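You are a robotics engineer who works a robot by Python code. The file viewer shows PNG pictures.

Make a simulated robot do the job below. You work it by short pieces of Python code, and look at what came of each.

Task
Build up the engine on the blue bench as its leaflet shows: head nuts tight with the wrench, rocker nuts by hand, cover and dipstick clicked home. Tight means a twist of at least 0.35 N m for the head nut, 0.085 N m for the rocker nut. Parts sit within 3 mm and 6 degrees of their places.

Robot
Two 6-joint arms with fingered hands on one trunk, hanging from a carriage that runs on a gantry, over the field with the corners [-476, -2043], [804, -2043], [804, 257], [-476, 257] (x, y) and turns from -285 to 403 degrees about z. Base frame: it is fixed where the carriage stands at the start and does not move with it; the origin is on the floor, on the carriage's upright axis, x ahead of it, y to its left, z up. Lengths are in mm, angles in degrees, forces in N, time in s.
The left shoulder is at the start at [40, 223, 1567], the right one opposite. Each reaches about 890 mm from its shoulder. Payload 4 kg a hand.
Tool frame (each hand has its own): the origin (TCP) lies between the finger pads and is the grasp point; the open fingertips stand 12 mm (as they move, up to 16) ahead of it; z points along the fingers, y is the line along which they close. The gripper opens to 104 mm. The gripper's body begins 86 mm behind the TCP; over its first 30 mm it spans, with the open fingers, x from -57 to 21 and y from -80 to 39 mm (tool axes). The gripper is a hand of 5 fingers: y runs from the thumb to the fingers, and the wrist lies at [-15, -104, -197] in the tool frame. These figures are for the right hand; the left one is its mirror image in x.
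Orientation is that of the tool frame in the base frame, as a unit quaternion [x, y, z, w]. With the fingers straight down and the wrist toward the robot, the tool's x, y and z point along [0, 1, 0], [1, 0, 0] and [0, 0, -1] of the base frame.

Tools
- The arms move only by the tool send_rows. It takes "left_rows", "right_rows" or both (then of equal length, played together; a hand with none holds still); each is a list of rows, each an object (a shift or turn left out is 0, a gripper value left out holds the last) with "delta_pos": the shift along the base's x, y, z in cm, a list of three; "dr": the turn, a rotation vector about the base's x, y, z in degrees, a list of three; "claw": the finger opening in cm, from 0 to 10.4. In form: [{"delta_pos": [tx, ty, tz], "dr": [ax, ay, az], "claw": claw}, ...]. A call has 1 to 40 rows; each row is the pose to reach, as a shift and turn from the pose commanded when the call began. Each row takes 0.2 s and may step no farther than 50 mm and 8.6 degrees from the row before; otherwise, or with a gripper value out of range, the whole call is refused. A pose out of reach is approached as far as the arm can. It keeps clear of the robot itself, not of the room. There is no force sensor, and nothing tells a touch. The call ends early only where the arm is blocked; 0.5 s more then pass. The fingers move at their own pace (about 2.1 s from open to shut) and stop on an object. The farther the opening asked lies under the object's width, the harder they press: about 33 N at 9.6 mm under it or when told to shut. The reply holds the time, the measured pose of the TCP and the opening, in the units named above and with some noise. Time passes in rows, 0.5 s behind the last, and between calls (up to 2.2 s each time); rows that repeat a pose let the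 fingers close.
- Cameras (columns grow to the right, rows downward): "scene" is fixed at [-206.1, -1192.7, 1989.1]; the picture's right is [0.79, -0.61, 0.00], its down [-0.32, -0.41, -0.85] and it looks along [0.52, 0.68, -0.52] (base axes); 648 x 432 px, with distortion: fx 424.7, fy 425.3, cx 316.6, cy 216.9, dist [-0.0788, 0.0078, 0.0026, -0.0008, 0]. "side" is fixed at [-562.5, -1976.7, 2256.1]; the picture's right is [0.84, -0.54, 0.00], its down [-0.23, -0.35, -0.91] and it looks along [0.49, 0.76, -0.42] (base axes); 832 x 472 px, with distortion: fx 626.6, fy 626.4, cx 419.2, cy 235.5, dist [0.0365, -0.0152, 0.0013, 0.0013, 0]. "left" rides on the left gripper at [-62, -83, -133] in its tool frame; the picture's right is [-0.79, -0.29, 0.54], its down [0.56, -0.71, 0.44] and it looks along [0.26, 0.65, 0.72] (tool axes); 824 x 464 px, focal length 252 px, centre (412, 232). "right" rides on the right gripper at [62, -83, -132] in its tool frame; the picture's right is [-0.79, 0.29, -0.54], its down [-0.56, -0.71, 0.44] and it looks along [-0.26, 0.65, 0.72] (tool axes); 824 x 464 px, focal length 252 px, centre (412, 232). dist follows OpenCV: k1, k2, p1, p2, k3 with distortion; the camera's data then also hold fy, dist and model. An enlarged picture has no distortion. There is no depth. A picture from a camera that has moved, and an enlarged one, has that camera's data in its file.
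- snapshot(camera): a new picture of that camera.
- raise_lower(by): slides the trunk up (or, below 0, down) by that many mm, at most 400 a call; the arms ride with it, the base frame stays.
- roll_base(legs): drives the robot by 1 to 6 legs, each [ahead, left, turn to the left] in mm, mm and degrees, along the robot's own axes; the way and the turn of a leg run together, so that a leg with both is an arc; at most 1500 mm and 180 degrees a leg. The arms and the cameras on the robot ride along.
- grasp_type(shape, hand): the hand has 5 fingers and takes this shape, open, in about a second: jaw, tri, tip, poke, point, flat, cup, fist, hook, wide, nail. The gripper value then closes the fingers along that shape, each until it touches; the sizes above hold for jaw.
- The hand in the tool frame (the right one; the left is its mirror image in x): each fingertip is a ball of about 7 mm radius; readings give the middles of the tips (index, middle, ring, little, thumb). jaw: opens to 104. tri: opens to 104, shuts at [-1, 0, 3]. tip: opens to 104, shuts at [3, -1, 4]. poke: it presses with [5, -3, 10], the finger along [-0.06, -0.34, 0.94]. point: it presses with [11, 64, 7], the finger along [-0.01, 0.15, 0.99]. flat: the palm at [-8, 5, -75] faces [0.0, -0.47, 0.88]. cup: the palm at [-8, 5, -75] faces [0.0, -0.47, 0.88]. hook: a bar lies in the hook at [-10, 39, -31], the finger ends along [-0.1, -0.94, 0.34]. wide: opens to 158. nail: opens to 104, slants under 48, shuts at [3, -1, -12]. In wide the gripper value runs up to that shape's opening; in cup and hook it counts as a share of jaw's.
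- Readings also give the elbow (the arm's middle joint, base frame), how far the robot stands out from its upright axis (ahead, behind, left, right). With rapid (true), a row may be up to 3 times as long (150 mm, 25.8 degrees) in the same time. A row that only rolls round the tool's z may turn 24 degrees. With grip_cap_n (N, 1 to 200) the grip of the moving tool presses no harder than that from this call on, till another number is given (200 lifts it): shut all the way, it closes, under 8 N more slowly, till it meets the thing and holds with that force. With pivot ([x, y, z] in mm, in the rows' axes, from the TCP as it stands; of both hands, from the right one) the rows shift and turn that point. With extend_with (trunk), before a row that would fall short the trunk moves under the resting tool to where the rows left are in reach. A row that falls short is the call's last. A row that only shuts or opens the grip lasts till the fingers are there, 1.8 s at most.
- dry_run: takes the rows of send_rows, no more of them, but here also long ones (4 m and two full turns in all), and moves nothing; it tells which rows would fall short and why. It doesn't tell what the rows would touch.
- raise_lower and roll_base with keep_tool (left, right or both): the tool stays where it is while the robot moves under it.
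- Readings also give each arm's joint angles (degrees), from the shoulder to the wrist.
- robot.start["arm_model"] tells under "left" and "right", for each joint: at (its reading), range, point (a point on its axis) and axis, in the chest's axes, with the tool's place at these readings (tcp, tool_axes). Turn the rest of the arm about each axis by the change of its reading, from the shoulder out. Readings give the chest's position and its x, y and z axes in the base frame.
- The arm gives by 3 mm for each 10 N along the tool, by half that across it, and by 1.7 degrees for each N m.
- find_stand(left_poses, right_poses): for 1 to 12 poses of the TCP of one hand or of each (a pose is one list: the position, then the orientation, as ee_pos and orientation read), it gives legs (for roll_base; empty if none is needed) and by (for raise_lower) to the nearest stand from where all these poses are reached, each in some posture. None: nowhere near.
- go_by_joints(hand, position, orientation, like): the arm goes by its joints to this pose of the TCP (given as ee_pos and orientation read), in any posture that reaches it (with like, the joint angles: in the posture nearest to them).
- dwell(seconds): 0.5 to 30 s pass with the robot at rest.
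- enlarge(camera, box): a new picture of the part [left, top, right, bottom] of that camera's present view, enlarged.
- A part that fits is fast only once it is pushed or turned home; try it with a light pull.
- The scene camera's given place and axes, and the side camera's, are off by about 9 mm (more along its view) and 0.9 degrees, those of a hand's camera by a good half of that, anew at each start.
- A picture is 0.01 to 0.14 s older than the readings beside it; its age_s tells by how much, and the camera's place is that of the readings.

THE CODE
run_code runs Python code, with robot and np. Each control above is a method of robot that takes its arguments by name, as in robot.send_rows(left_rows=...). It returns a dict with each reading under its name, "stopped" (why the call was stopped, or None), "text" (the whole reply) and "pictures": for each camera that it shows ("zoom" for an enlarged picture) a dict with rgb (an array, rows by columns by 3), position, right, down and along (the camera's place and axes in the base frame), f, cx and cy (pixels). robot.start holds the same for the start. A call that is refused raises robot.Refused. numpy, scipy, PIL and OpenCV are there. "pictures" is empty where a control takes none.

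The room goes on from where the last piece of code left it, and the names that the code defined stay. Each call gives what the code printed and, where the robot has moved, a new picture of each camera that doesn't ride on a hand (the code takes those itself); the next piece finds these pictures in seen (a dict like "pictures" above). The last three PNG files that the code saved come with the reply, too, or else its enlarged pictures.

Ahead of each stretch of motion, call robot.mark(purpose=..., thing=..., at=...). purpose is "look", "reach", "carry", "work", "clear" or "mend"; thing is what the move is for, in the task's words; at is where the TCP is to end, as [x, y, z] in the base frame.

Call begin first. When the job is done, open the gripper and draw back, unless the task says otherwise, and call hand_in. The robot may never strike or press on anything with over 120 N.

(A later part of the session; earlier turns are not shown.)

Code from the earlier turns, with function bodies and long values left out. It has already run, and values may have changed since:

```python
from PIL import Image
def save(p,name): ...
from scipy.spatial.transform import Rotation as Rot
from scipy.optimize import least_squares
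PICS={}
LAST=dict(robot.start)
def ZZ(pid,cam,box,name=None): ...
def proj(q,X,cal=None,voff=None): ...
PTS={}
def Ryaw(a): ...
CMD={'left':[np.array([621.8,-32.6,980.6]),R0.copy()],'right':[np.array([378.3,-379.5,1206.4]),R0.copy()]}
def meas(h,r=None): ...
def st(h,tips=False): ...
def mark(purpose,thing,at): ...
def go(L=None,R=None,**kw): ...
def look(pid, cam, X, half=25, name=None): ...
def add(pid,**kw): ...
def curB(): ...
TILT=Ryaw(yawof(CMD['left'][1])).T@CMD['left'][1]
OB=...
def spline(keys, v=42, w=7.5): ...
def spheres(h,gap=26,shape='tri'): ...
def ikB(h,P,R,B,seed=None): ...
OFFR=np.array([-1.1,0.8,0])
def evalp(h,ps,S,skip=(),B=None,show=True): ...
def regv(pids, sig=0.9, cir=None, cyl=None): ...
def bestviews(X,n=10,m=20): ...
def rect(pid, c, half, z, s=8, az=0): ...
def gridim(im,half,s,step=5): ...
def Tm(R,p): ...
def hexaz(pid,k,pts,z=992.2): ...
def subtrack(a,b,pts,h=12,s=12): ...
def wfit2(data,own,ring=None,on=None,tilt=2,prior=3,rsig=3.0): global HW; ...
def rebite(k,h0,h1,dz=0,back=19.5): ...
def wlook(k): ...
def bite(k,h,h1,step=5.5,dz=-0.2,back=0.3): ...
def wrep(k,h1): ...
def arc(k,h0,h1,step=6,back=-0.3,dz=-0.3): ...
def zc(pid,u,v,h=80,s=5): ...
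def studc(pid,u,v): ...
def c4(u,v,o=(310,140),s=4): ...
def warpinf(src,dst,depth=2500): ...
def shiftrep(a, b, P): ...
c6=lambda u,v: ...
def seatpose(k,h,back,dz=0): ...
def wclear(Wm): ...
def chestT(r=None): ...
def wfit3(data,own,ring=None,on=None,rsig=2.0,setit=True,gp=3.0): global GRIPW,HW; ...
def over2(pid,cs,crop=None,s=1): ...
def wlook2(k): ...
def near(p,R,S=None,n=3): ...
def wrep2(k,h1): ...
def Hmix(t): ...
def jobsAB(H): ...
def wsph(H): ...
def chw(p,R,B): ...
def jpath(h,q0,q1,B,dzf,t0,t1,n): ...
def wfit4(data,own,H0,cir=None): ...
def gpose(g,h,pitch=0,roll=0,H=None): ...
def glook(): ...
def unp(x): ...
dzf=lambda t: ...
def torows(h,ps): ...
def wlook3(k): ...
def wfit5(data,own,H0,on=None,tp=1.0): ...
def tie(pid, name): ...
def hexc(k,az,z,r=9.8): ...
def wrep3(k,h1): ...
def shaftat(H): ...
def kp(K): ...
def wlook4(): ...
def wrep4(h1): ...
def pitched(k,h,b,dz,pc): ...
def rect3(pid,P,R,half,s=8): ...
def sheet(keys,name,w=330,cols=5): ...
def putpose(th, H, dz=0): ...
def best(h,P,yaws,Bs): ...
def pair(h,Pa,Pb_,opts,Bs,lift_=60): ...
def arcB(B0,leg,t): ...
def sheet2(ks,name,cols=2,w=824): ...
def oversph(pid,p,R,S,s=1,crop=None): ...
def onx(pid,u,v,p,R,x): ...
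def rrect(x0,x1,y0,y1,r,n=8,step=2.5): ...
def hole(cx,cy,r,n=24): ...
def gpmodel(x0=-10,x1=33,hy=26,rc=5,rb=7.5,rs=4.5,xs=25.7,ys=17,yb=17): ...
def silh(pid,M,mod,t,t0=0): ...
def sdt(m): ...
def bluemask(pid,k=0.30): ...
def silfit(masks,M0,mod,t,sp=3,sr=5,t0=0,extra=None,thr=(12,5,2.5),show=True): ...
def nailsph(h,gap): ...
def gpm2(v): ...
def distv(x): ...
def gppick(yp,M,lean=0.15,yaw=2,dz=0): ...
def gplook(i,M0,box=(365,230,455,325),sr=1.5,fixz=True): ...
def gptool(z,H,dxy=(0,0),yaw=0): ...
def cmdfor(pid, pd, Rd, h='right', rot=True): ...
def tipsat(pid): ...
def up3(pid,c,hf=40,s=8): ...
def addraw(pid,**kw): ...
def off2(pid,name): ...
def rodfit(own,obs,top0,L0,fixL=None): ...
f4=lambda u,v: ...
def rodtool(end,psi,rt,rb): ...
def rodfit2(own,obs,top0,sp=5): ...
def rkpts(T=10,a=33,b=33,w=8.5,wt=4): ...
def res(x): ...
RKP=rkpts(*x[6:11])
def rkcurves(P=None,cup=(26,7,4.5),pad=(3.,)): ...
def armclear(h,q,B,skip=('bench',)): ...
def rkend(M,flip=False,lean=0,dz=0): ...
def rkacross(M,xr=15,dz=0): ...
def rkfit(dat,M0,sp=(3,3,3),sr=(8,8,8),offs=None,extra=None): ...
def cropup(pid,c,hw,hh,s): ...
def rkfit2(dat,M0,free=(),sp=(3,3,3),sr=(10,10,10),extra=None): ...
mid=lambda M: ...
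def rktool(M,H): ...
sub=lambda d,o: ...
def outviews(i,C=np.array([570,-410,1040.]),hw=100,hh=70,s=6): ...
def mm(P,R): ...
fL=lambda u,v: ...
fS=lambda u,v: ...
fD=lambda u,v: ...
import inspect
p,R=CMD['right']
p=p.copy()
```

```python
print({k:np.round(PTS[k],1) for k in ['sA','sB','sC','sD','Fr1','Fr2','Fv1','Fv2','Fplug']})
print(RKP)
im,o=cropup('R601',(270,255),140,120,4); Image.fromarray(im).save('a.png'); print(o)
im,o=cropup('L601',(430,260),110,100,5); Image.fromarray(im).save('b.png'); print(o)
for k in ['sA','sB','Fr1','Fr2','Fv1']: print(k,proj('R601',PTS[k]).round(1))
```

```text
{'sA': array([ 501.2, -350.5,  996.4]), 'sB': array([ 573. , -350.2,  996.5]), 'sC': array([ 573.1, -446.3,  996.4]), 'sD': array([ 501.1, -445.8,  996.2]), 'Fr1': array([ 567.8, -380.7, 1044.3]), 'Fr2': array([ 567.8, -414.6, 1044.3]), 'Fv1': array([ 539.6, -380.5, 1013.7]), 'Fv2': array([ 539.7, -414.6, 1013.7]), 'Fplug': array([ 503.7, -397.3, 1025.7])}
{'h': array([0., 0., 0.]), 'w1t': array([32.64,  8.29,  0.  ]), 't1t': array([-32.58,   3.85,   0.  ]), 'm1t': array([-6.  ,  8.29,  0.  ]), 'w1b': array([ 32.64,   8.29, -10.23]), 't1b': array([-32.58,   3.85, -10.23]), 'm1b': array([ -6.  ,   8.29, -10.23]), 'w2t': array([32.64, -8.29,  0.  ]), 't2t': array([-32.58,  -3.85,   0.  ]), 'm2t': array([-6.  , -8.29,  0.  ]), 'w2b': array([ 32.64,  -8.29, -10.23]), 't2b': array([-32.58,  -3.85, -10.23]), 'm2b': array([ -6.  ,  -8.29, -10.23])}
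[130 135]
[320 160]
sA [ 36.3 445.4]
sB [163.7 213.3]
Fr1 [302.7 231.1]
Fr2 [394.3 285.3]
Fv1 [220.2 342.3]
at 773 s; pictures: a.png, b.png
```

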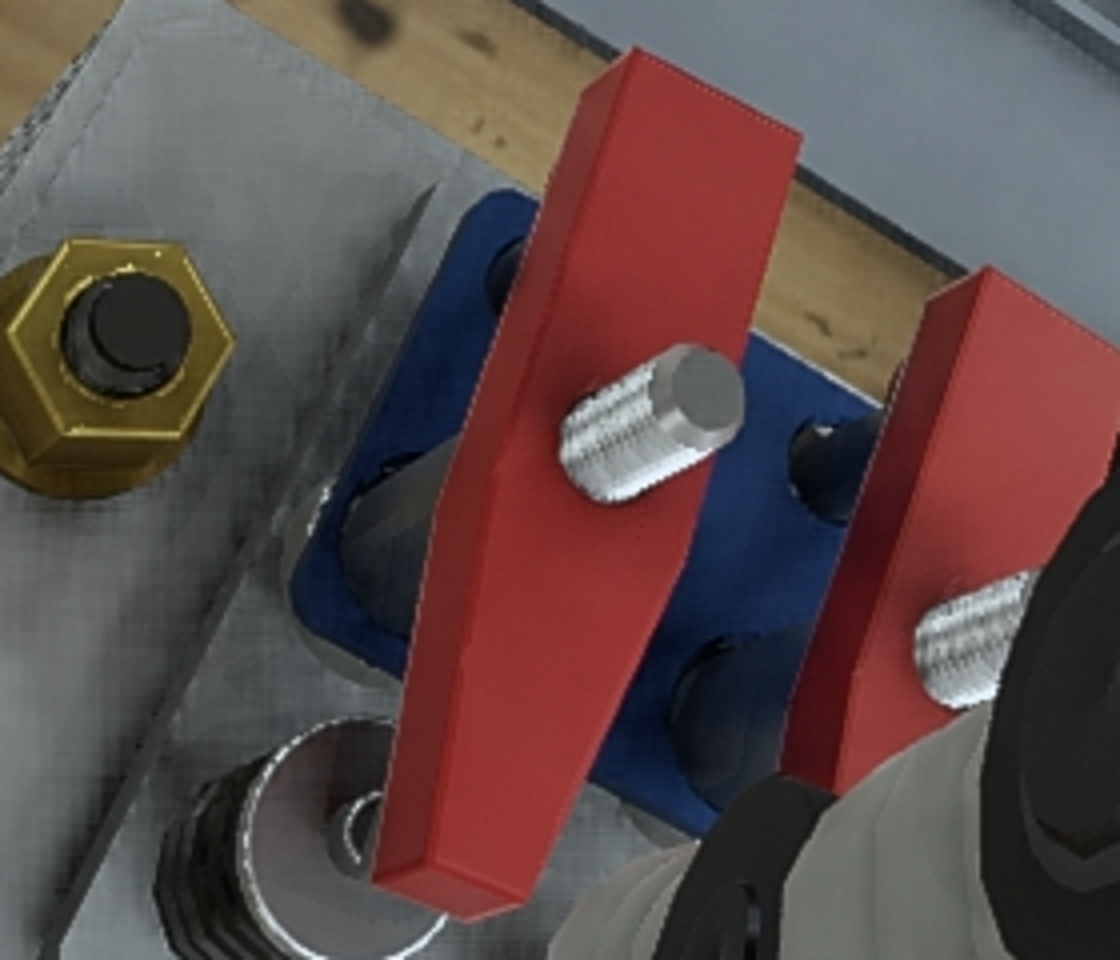

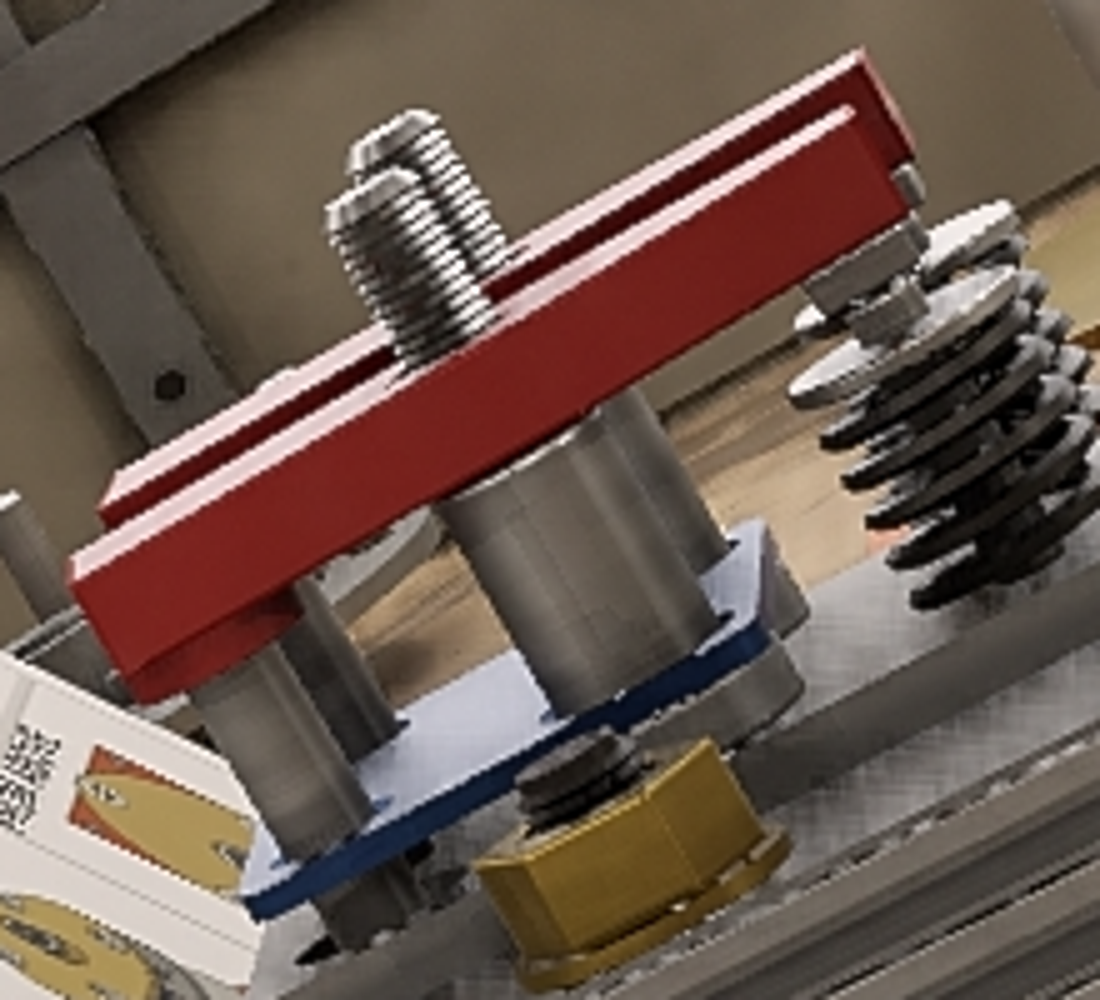

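```python
f=lambda u,v:(130+u/4-.5,135+v/4-.5)
add('R601',sB=f(140,321),Fr1=f(706,387),sA=(35,446))
regv(['R601'],sig=1.2)
M1=rkfit2({'R601':{'w1t':f(636,46),'w2t':f(802,136),'t1t':f(433,864),'t2t':f(528,903),'m1t':f(497,466),'m2t':f(688,563),'w1b':f(582,92),'t1b':f(373,881)}},Tm(np.eye(3),[567.8,-380.7,1028.5]))
OB['rk1']=('b',(567.8,-380.7,1024.5),(33,8.5,5.2),0)
print(bestviews(PTS['B1'] if 'B1' in PTS else [543,-212,842],8)); print(bestviews([595.4,-231.2,842.6],8))
print([ (k,np.round(v,1)) for k,v in PTS.items() if k.startswith('B') or k.startswith('h')])
save(PICS['R515K'],'a.png'); save(PICS['R532a'],'b.png')
```

```text
R601 off [ 0.31  0.25 -0.79] [ 0.   -0.01  0.03] res [-0.1 -1.1 -1.7  0.1  1.2  0.5]
hole [ 567.9 -381.5 1029.8] az 4.7 pitch -0.6 roll 0.5 offs [] res [ 0.4  0.1  0.2 -0.1 -0.  -0.6  0.6 -0.5 -0.2  1.6 -0.5 -0.2 -0.2 -0.2 -0.3  0.6]
[(6.63, 'L43B1', [407.0, 232.0], 'az -35 el 35'), (6.63, 'L43B2', [572.0, 332.0], 'az -35 el 35'), (5.33, 'L5', [733.0, 380.0], 'az -91 el 66'), (4.31, 'L234', [430.0, 63.0], 'az -60 el 35'), (4.3, 'L233', [429.0, 62.0], 'az -60 el 35'), (4.28, 'L231', [392.0, 24.0], 'az -59 el 35'), (4.27, 'R12', [74.0, 435.0], 'az 76 el 24'), (4.27, 'R13', [74.0, 435.0], 'az 76 el 24')]
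[(5.6, 'L43B1', [244.0, 133.0], 'az -32 el 29'), (5.6, 'L43B2', [409.0, 232.0], 'az -32 el 29'), (4.49, 'L5', [532.0, 125.0], 'az -70 el 61'), (3.88, 'R499z', [442.0, 247.0], 'az 45 el 42'), (3.81, 'R27', [139.0, 276.0], 'az 71 el 24'), (3.8, 'R22', [20.0, 319.0], 'az 71 el 24'), (3.8, 'R23', [22.0, 320.0], 'az 71 el 24'), (3.77, 'R498z', [473.0, 262.0], 'az 42 el 42')]
[('B1', array([ 543.1, -212.2,  842.7])), ('B2', array([ 595.4, -231.2,  842.6])), ('h1', array([ 593.8, -381.4,  934.7])), ('hdBR', array([ 549.9, -639.9,  864.2])), ('hdFL', array([ 457.6, -563.3,  864.5])), ('hdFR', array([ 479.7, -656.5,  864.1])), ('hdBL', array([ 527.8, -546.7,  865. ])), ('h2', array([ 594. , -414.9,  934.3]))]
at 773 s; pictures: a.png, b.png
```

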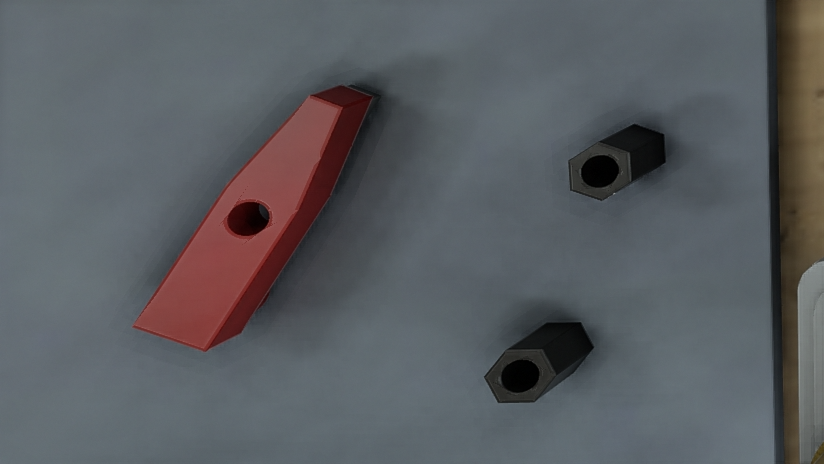

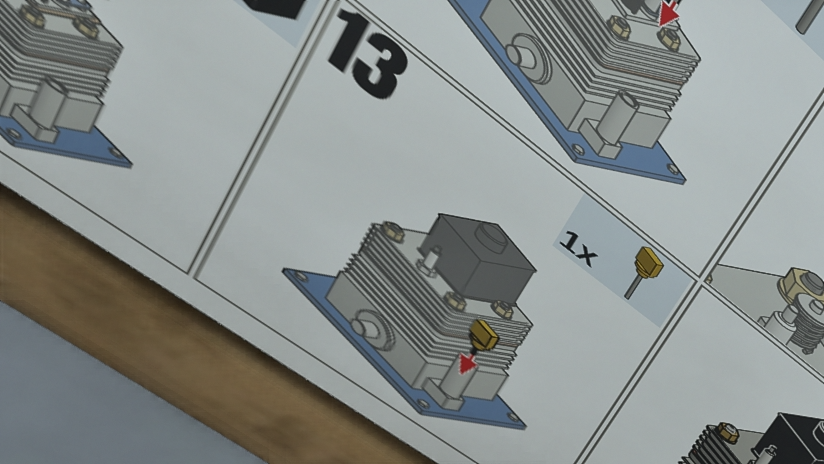

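```python
im=rect('R601',(568,-395),45,1028.8,s=10); gridim(im,45,10).save('a.png')
im,o=cropup('S601',(325,235),100,80,6); Image.fromarray(im).save('b.png'); print(o)
save(PICS['R532b'],'c.png')
```

```text
[225 155]
at 773 s; pictures: a.png, b.png, c.png
```

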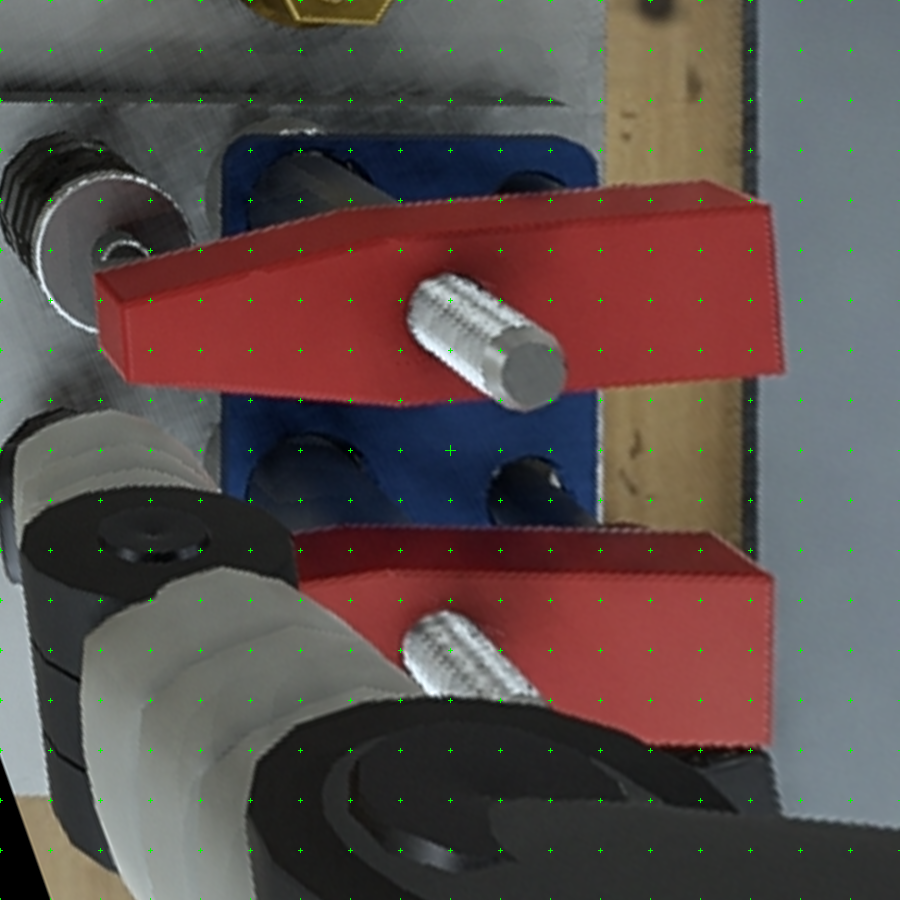

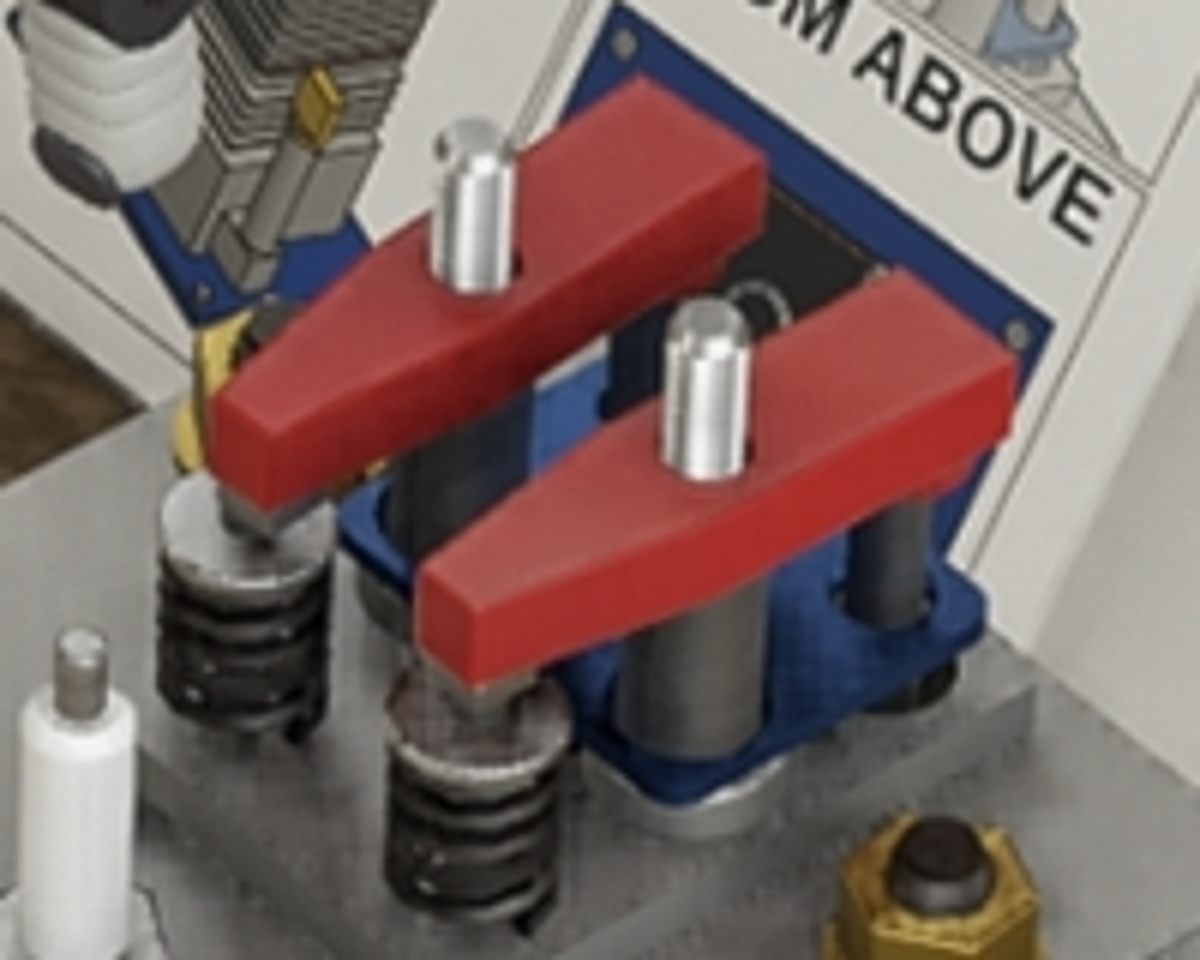

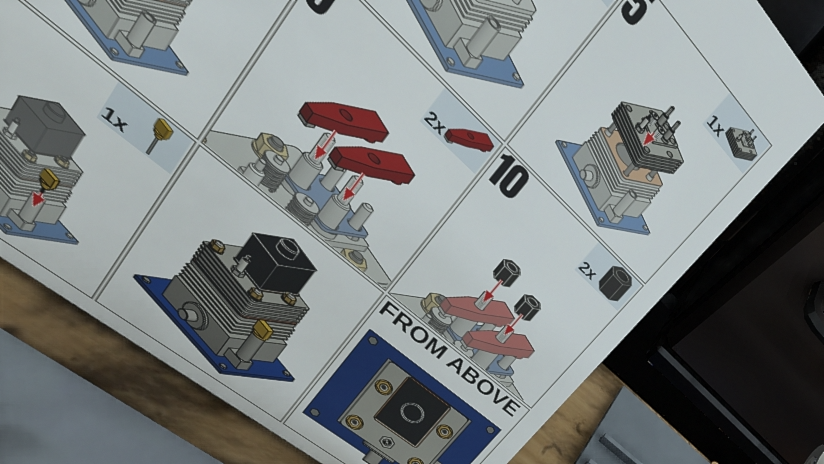

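```python
R=CMD['right'][1]; off=CMD['right'][0]-meas('right')[0]
ps=spline([(CMD['right'][0],R),(np.array([556,-352,1062.]),R),(np.array([551,-346,1040.]),R),(np.array([551,-349.5,1029.5]),R)],v=25)
S=spheres('right',77); evalp('right',ps,S)
mark('mend','rocker arm',[550,-351,1028])
go(R=ps); st('right',True)
ZZ('R602','right',[330,200,560,360],'a.png'); look('S602','scene',[570,-395,1025],half=30,name='b.png')
for k in ['sA','sB','Fr1','Fr2','Fv1']: print(k,proj('R602',PTS[k]).round(1))
```

```text
[ 561. -361. 1071.] 0 m 13 step 7 (np.float64(30.3), 'rk1') [-27.  37.   0. 127.  18. -58.  24.]
[ 553. -348. 1053.] 0 m 14 step 6 (np.float64(16.7), 'rk1') [-27.  31.   0. 126.  16. -58.  19.]
[ 551. -350. 1030.] 0 m 18 step 4 (np.float64(5.3), 'rk1') [-27.  28.   0. 122.  15. -55.  16.]
min margin 13.5 max step 7 min clear 5.3
right t 774.0 pos [ 551.9 -350.6 1027.6] yaw -0.5 err [ 0.9 -1.1 -1.9] [ 0.21  0.23 -0.04] gap 77.2 q [-26, 28, 0, 121, 15, -55, 16]
right t 774.0 pos [ 551.9 -350.6 1027.6] yaw -0.5 err [ 0.9 -1.1 -1.9] [ 0.21  0.23 -0.04] gap 77.2 q [-26, 28, 0, 121, 15, -55, 16]
   tips [[9.4, 45.0, 3.7], [-9.4, 45.0, 3.9], [-25.9, -8.0, -55.3], [-41.9, -10.1, -62.4], [-0.3, -46.0, 2.7]]
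sA [177.2 474.6]
sB [279.  199.5]
Fr1 [481.4 214.6]
Fr2 [581.6 283.5]
Fv1 [375.5 351.8]
at 774 s; pictures: scene, side, a.png, b.png
```

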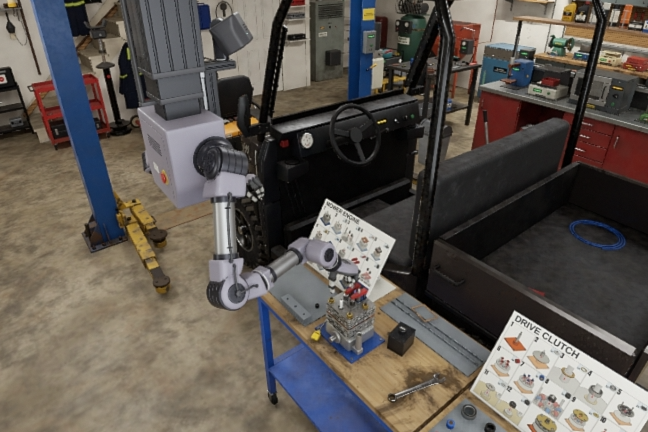

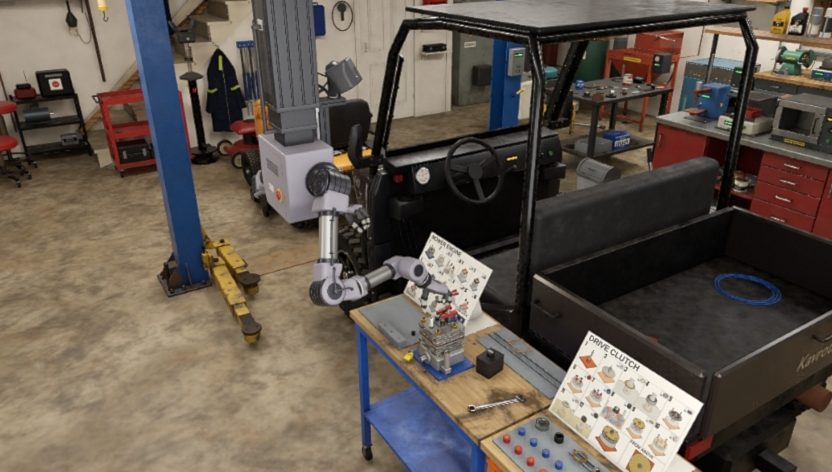

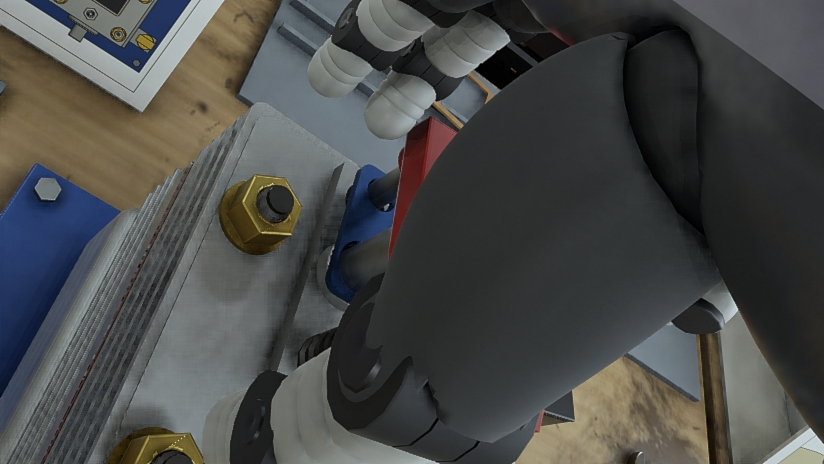

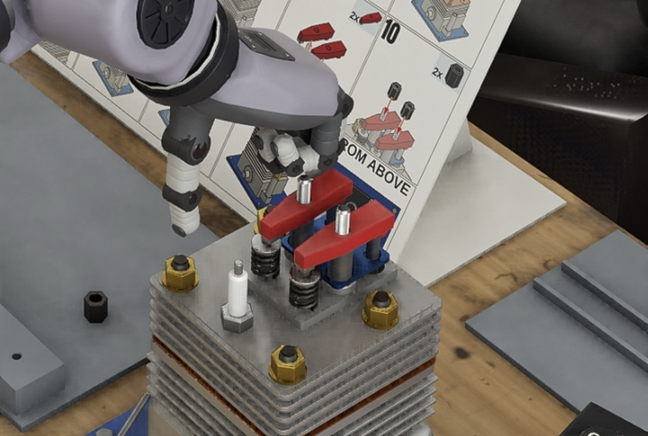

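```python
p,R=CMD['right']; p=p.copy()
go(R=[(p+[0,-2.6,0],R,None),(p+[0,-4.8,0],R,None)]); st('right',True)
ZZ('R603','right',[330,200,560,360],'a.png'); look('S603','scene',[570,-395,1025],half=30)
im,o=cropup('S603',(325,235),100,80,6); Image.fromarray(im).save('b.png'); print(o)
print(proj('R603',PTS['sB']))
```

```text
right t 774.6 pos [ 552.8 -355.  1027.3] yaw -0.6 err [ 1.8 -0.7 -2.2] [ 0.21  0.23 -0.12] gap 77.2 q [-27, 29, 0, 121, 16, -55, 17]
right t 774.6 pos [ 552.8 -355.  1027.3] yaw -0.6 err [ 1.8 -0.7 -2.2] [ 0.21  0.23 -0.12] gap 77.2 q [-27, 29, 0, 121, 16, -55, 17]
   tips [[9.4, 45.0, 3.7], [-9.4, 45.0, 3.9], [-25.9, -8.0, -55.3], [-41.9, -10.1, -62.4], [-0.3, -46.0, 2.7]]
[225 155]
[266.33 190.75]
at 775 s; pictures: scene, side, a.png, b.png
```

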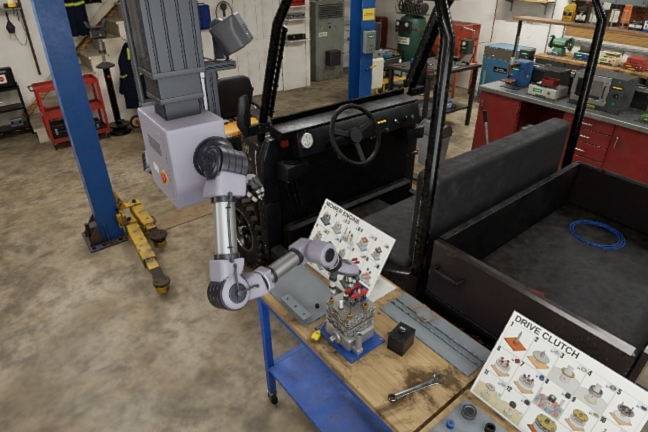

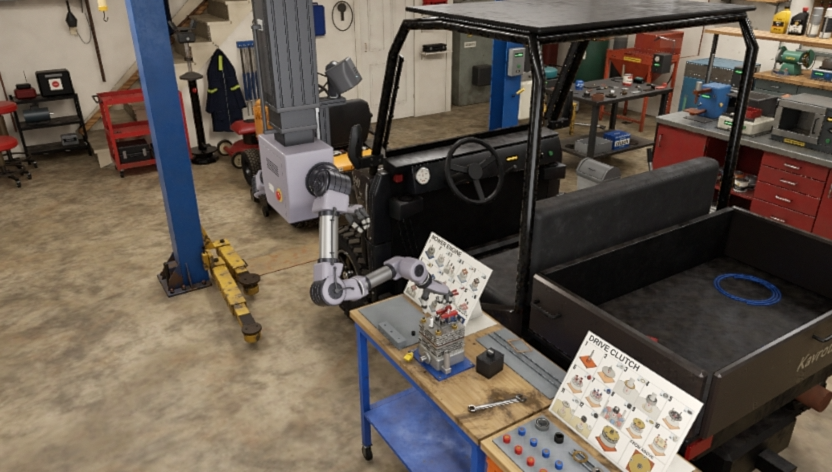

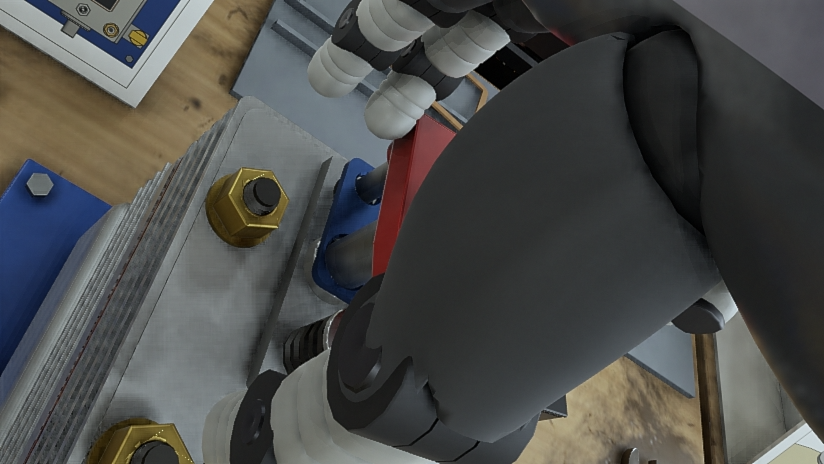

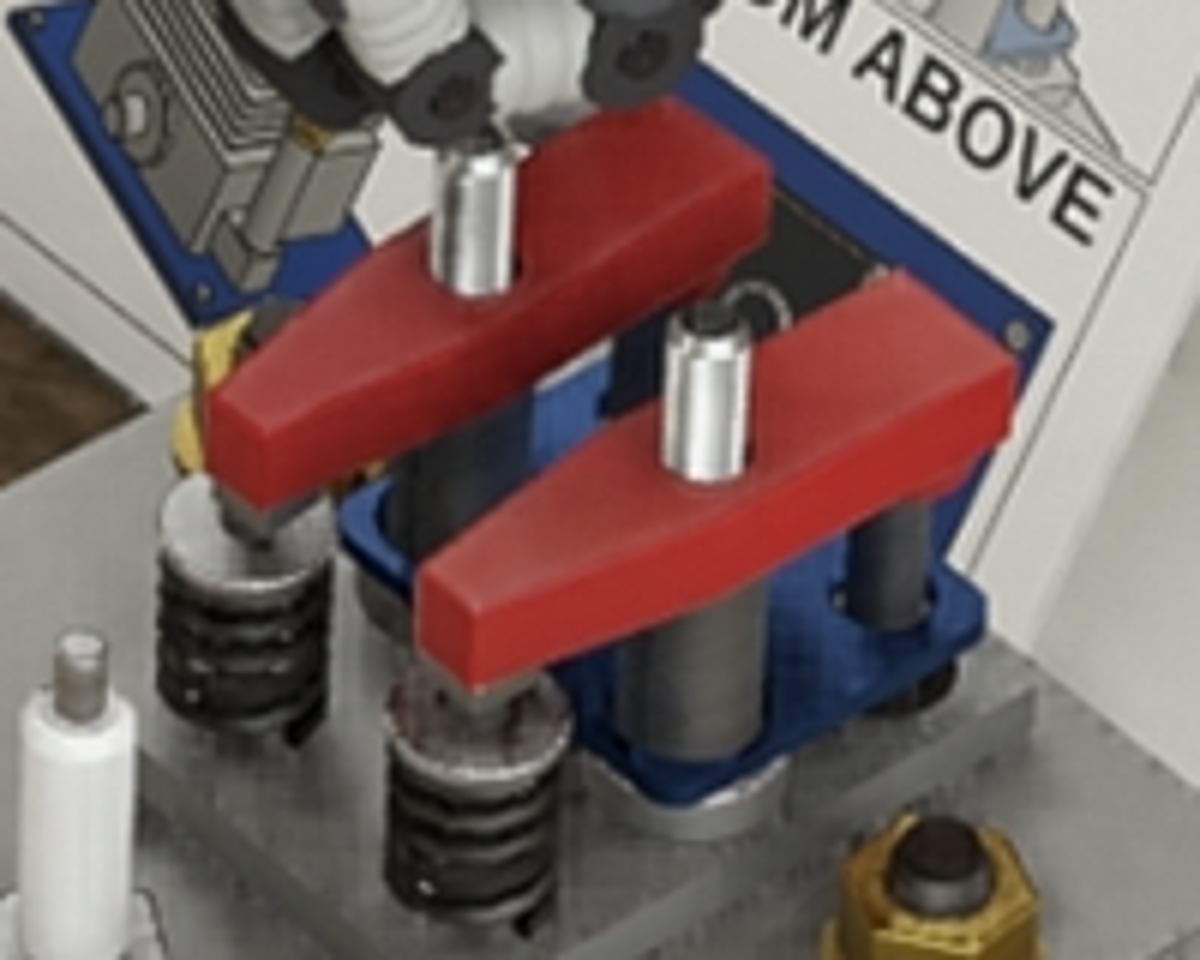

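```python
p,R=CMD['right']; p=p.copy()
go(R=[(p+[0,-1.8,0],R,None)]); st('right',True)
ZZ('R604','right',[330,200,560,360],'a.png'); look('S604','scene',[570,-395,1025],half=30)
im,o=cropup('S604',(325,235),100,80,6); Image.fromarray(im).save('b.png'); print(o)
print(proj('R604',PTS['sB']))
```

```text
right t 775.1 pos [ 550.8 -354.1 1028.2] yaw -0.6 err [-0.2  2.  -1.3] [ 0.21  0.23 -0.12] gap 77.2 q [-27, 30, 0, 121, 16, -54, 17]
right t 775.1 pos [ 550.8 -354.1 1028.2] yaw -0.6 err [-0.2  2.  -1.3] [ 0.21  0.23 -0.12] gap 77.2 q [-27, 30, 0, 121, 16, -54, 17]
   tips [[9.4, 45.0, 3.7], [-9.4, 45.0, 3.9], [-25.9, -8.0, -55.3], [-41.9, -10.1, -62.4], [-0.3, -46.0, 2.7]]
[225 155]
[263.71 190.96]
at 775 s; pictures: scene, side, a.png, b.png
```

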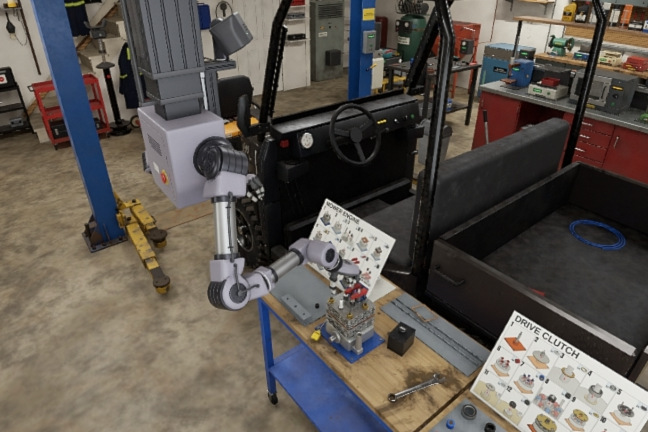

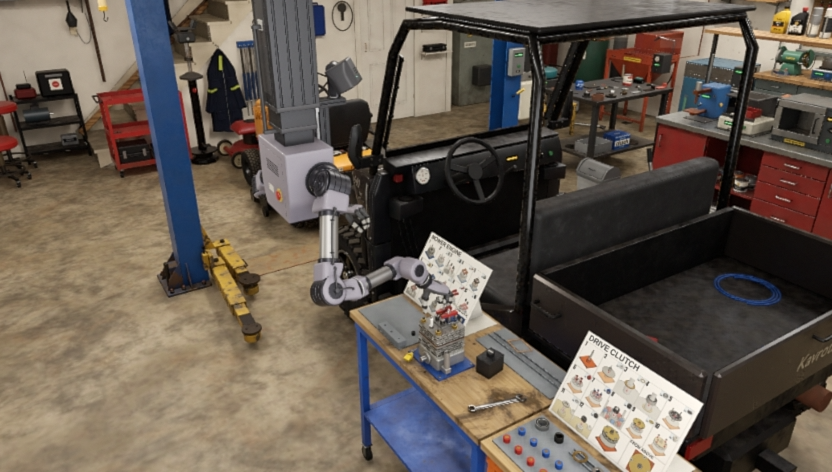

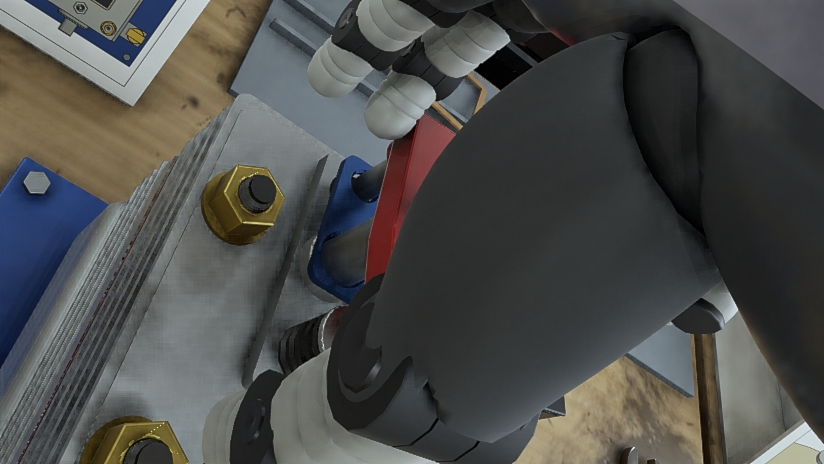

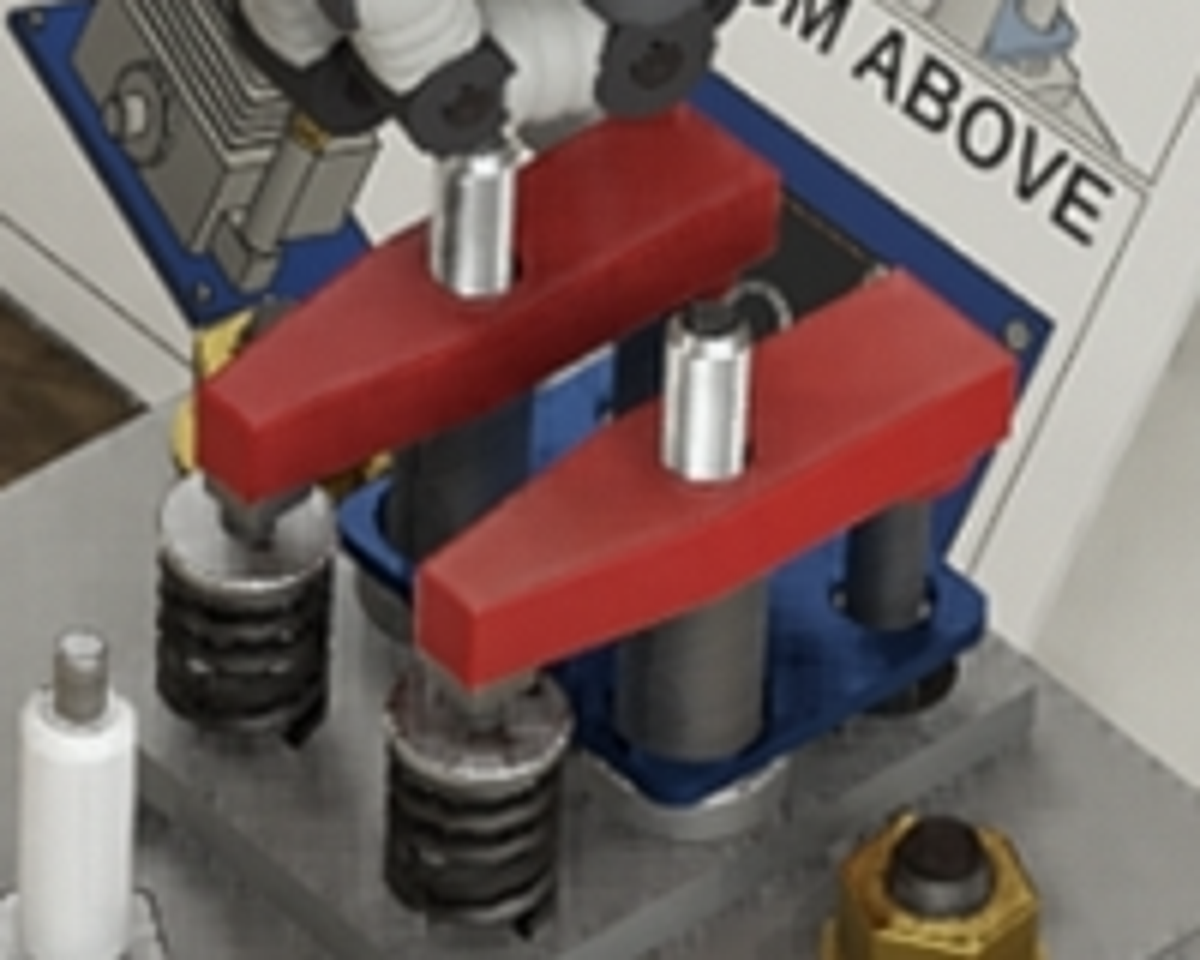

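```python
im,o=cropup('R515K',(570,265),130,160,3); print(o)
im1,o1=cropup('R515K',(617,163),60,50,8); im2,o2=cropup('R515K',(540,362),65,50,8); print(o1,o2)
Image.fromarray(im1).save('a.png'); Image.fromarray(im2).save('b.png')
print(proj('R515K',PTS['B1']),proj('R515K',PTS['B2']))
print(TILT if 'TILT' in globals() else None, OFFR)
# clearance to neighbour nut vs psi
for gap in (12,20,23):
    S=spheres('right',gap)
    for zt in (1044,1046,1049):
        o=[]
        for psi in range(-90,91,15):
            X=np.array([567.8,-380.7,zt])+S[:,:3]@Ryaw(psi).T
            d=np.hypot(np.maximum(np.hypot(X[:,0]-567.8,X[:,1]+414.6)-7.5,0),np.maximum(X[:,2]-1044.8,0))-S[:,3]
            o.append(round(d.min(),1))
        print(gap,zt,o)
```

```text
[440 105]
[557 113] [475 312]
[519.06 376.35] [600.5  170.99]
[[ 1.   -0.   -0.  ]
 [ 0.    1.    0.06]
 [ 0.   -0.06  1.  ]] [-1.1  0.8  0. ]
12 1044 [np.float64(0.5), np.float64(-0.8), np.float64(-0.8), np.float64(1.8), np.float64(5.1), np.float64(8.7), np.float64(12.8), np.float64(17.1), np.float64(14.1), np.float64(10.8), np.float64(7.9), np.float64(5.9), np.float64(5.2)]
12 1046 [np.float64(2.3), np.float64(1.2), np.float64(1.2), np.float64(2.8), np.float64(5.1), np.float64(8.7), np.float64(12.8), np.float64(17.1), np.float64(14.1), np.float64(10.8), np.float64(7.9), np.float64(5.9), np.float64(5.2)]
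12 1049 [np.float64(5.0), np.float64(3.7), np.float64(2.2), np.float64(2.8), np.float64(5.2), np.float64(8.7), np.float64(12.8), np.float64(17.1), np.float64(14.1), np.float64(10.8), np.float64(7.9), np.float64(5.9), np.float64(5.2)]
20 1044 [np.float64(-0.3), np.float64(-0.8), np.float64(-1.2), np.float64(0.8), np.float64(4.9), np.float64(9.8), np.float64(14.9), np.float64(18.3), np.float64(13.9), np.float64(9.4), np.float64(5.4), np.float64(2.4), np.float64(1.2)]
20 1046 [np.float64(1.6), np.float64(-0.3), np.float64(-1.2), np.float64(0.8), np.float64(4.9), np.float64(9.8), np.float64(14.9), np.float64(18.3), np.float64(13.9), np.float64(9.4), np.float64(5.4), np.float64(2.4), np.float64(1.2)]
20 1049 [np.float64(2.7), np.float64(-0.3), np.float64(-1.2), np.float64(0.8), np.float64(4.9), np.float64(9.8), np.float64(14.9), np.float64(18.3), np.float64(13.9), np.float64(9.4), np.float64(5.4), np.float64(2.4), np.float64(1.2)]
23 1044 [np.float64(-0.5), np.float64(-1.8), np.float64(-2.4), np.float64(0.3), np.float64(5.0), np.float64(10.4), np.float64(15.8), np.float64(18.7), np.float64(13.9), np.float64(9.0), np.float64(4.5), np.float64(1.1), np.float64(-0.3)]
23 1046 [np.float64(1.4), np.float64(-1.8), np.float64(-2.4), np.float64(0.3), np.float64(5.0), np.float64(10.4), np.float64(15.8), np.float64(18.7), np.float64(13.9), np.float64(9.0), np.float64(4.5), np.float64(1.1), np.float64(-0.3)]
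23 1049 [np.float64(1.4), np.float64(-1.8), np.float64(-2.4), np.float64(0.3), np.float64(5.0), np.float64(10.4), np.float64(15.8), np.float64(18.7), np.float64(13.9), np.float64(9.1), np.float64(4.5), np.float64(1.1), np.float64(-0.3)]
at 775 s; pictures: a.png, b.png
```

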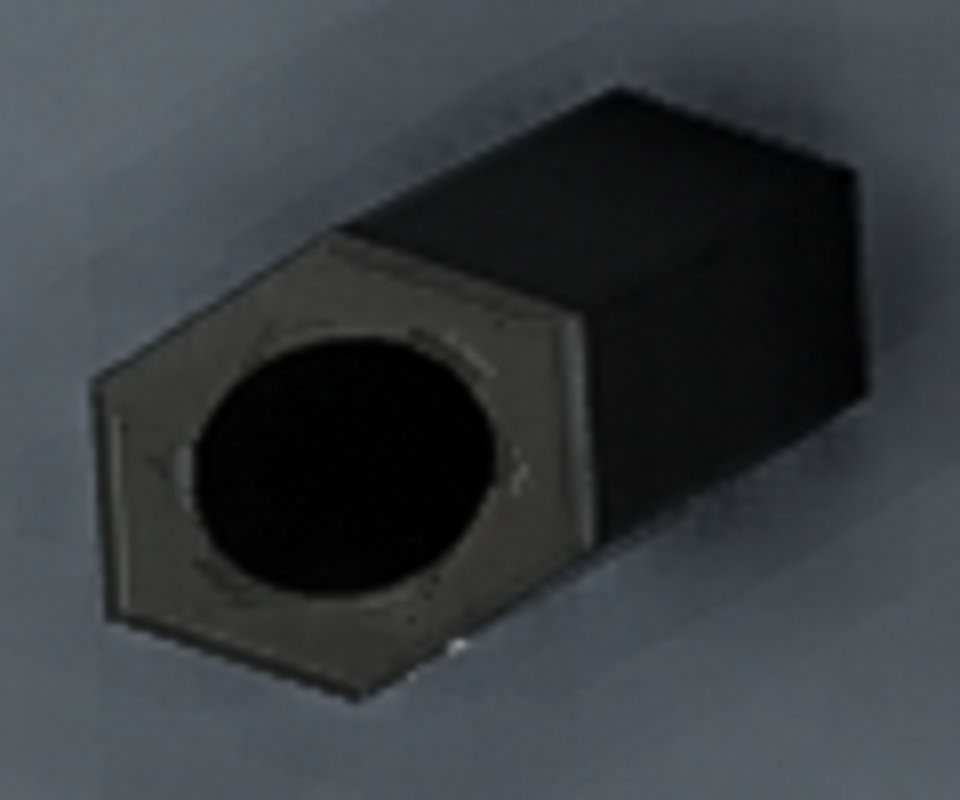

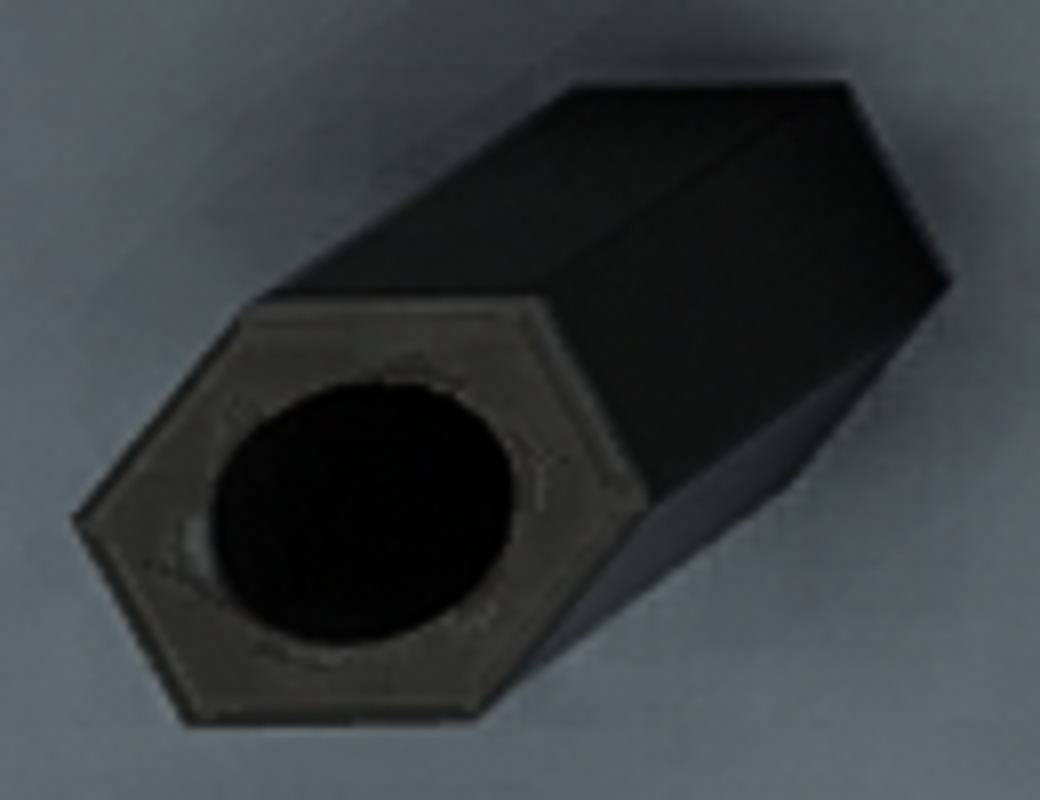

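```python
def hexfit(pid,top,bot,P0,r=7.5,h=16.,fix=False,tilt=0,axis0=None,sp=(3,3,.7)):
    # top/bot: corner pixels (continuous coords). returns centre of top, az, r, h, axis
    top=np.array(top,float); bot=np.array(bot,float).reshape(-1,2); ax0=np.array([0,0,1.]) if axis0 is None else np.array(axis0)
    def geo(x):
        ax=ax0+np.array([x[6],x[7],0]); ax/=np.linalg.norm(ax); v=np.cross([0,0,1.],ax); F=Rot.from_rotvec(v).as_matrix()
        K=np.array([[np.cos(np.radians(x[3]+60*k)),np.sin(np.radians(x[3]+60*k)),0] for k in range(6)])*x[4]@F.T
        return x[:3]+K,x[:3]+K-x[5]*ax,ax
    def res(x):
        T,B,ax=geo(x); o=[(x[:3]-P0)/np.array(sp),[(x[4]-r)/(.02 if fix else 1),(x[5]-h)/(.05 if fix else 2)],x[6:8]/np.radians(max(tilt,.01))]
        for K,pts in((T,top),(B,bot)):
            U=proj(pid,K)
            for u in pts: d=U-u; o.append(d[np.argmin(np.linalg.norm(d,axis=1))]/.8)
        return np.concatenate(o)
    s=min((least_squares(res,[*P0,a,r,h,0,0],x_scale=[1,1,1,5,1,1,.02,.02]) for a in(0,20,40)),key=lambda s:s.cost); T,B,ax=geo(s.x)
    print('top',s.x[:3].round(2),'az %.1f r %.2f h %.2f'%(s.x[3]%60,s.x[4],s.x[5]),'tilt',np.degrees(ax[:2]).round(1),'rms %.2f'%np.sqrt(np.mean(s.fun[7:]**2)*.64)); return s.x[:3],s.x[3]%60,ax
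g=lambda o,s,l:[(o[0]+u/s,o[1]+v/s) for u,v in l]
hB2=hexfit('R515K',g(o1,8,[(88,382),(335,228),(586,313),(598,548),(360,704),(106,618)]),g(o1,8,[(620,86),(858,174),(869,395)]),PTS['B2'])
hB1=hexfit('R515K',g(o2,8,[(72,518),(247,303),(542,295),(650,503),(480,720),(188,727)]),g(o2,8,[(576,86),(846,81),(953,283)]),PTS['B1'])
B=curB(); print(B)
seeds=[LAST['right_joint angles']]
for nm,P in(('B1',PTS['B1']),('B2',PTS['B2'])):
    print(nm,[(psi,ikB('right',P+[0,0,-1],Ryaw(psi),B,np.array(LAST['right_joint angles']))[0]) for psi in range(0,121,15)])
for nm in('Fr1','Fr2'):
    print(nm,[(psi,ikB('right',PTS[nm]+[0,0,2],Ryaw(psi),B,np.array(LAST['right_joint angles']))[0]) for psi in range(-90,121,15)])
```

```text
top [ 595.33 -231.14  842.62] az 2.0 r 8.08 h 15.56 tilt [ 0. -0.] rms 0.32
top [ 543.18 -212.51  842.74] az 22.4 r 8.05 h 15.67 tilt [ 0. -0.] rms 0.26
[np.float64(206.1), np.float64(25.5), np.float64(-1.8738408739232557), np.float64(1515.0)]
B1 [(0, np.float64(7.0)), (15, np.float64(11.2)), (30, np.float64(15.3)), (45, np.float64(18.6)), (60, np.float64(20.5)), (75, np.float64(21.1)), (90, np.float64(20.6)), (105, np.float64(19.7)), (120, np.float64(15.3))]
B2 [(0, np.float64(9.9)), (15, np.float64(13.7)), (30, np.float64(17.5)), (45, np.float64(20.4)), (60, np.float64(22.2)), (75, np.float64(23.2)), (90, np.float64(23.2)), (105, np.float64(22.5)), (120, np.float64(20.2))]
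Fr1 [(-90, np.float64(11.9)), (-75, np.float64(18.2)), (-60, np.float64(21.6)), (-45, np.float64(22.8)), (-30, np.float64(20.5)), (-15, np.float64(19.4)), (0, np.float64(19.6)), (15, np.float64(17.5)), (30, np.float64(13.7)), (45, np.float64(12.3)), (60, np.float64(13.3)), (75, np.float64(15.9)), (90, np.float64(17.8)), (105, np.float64(4.5)), (120, -99)]
Fr2 [(-90, np.float64(11.7)), (-75, np.float64(19.8)), (-60, np.float64(27.1)), (-45, np.float64(24.1)), (-30, np.float64(22.4)), (-15, np.float64(22.0)), (0, np.float64(16.8)), (15, np.float64(12.1)), (30, np.float64(8.9)), (45, np.float64(8.5)), (60, np.float64(10.6)), (75, np.float64(13.7)), (90, np.float64(17.1)), (105, np.float64(4.5)), (120, -99)]
at 775 s; pictures: none, as the robot has not moved
```

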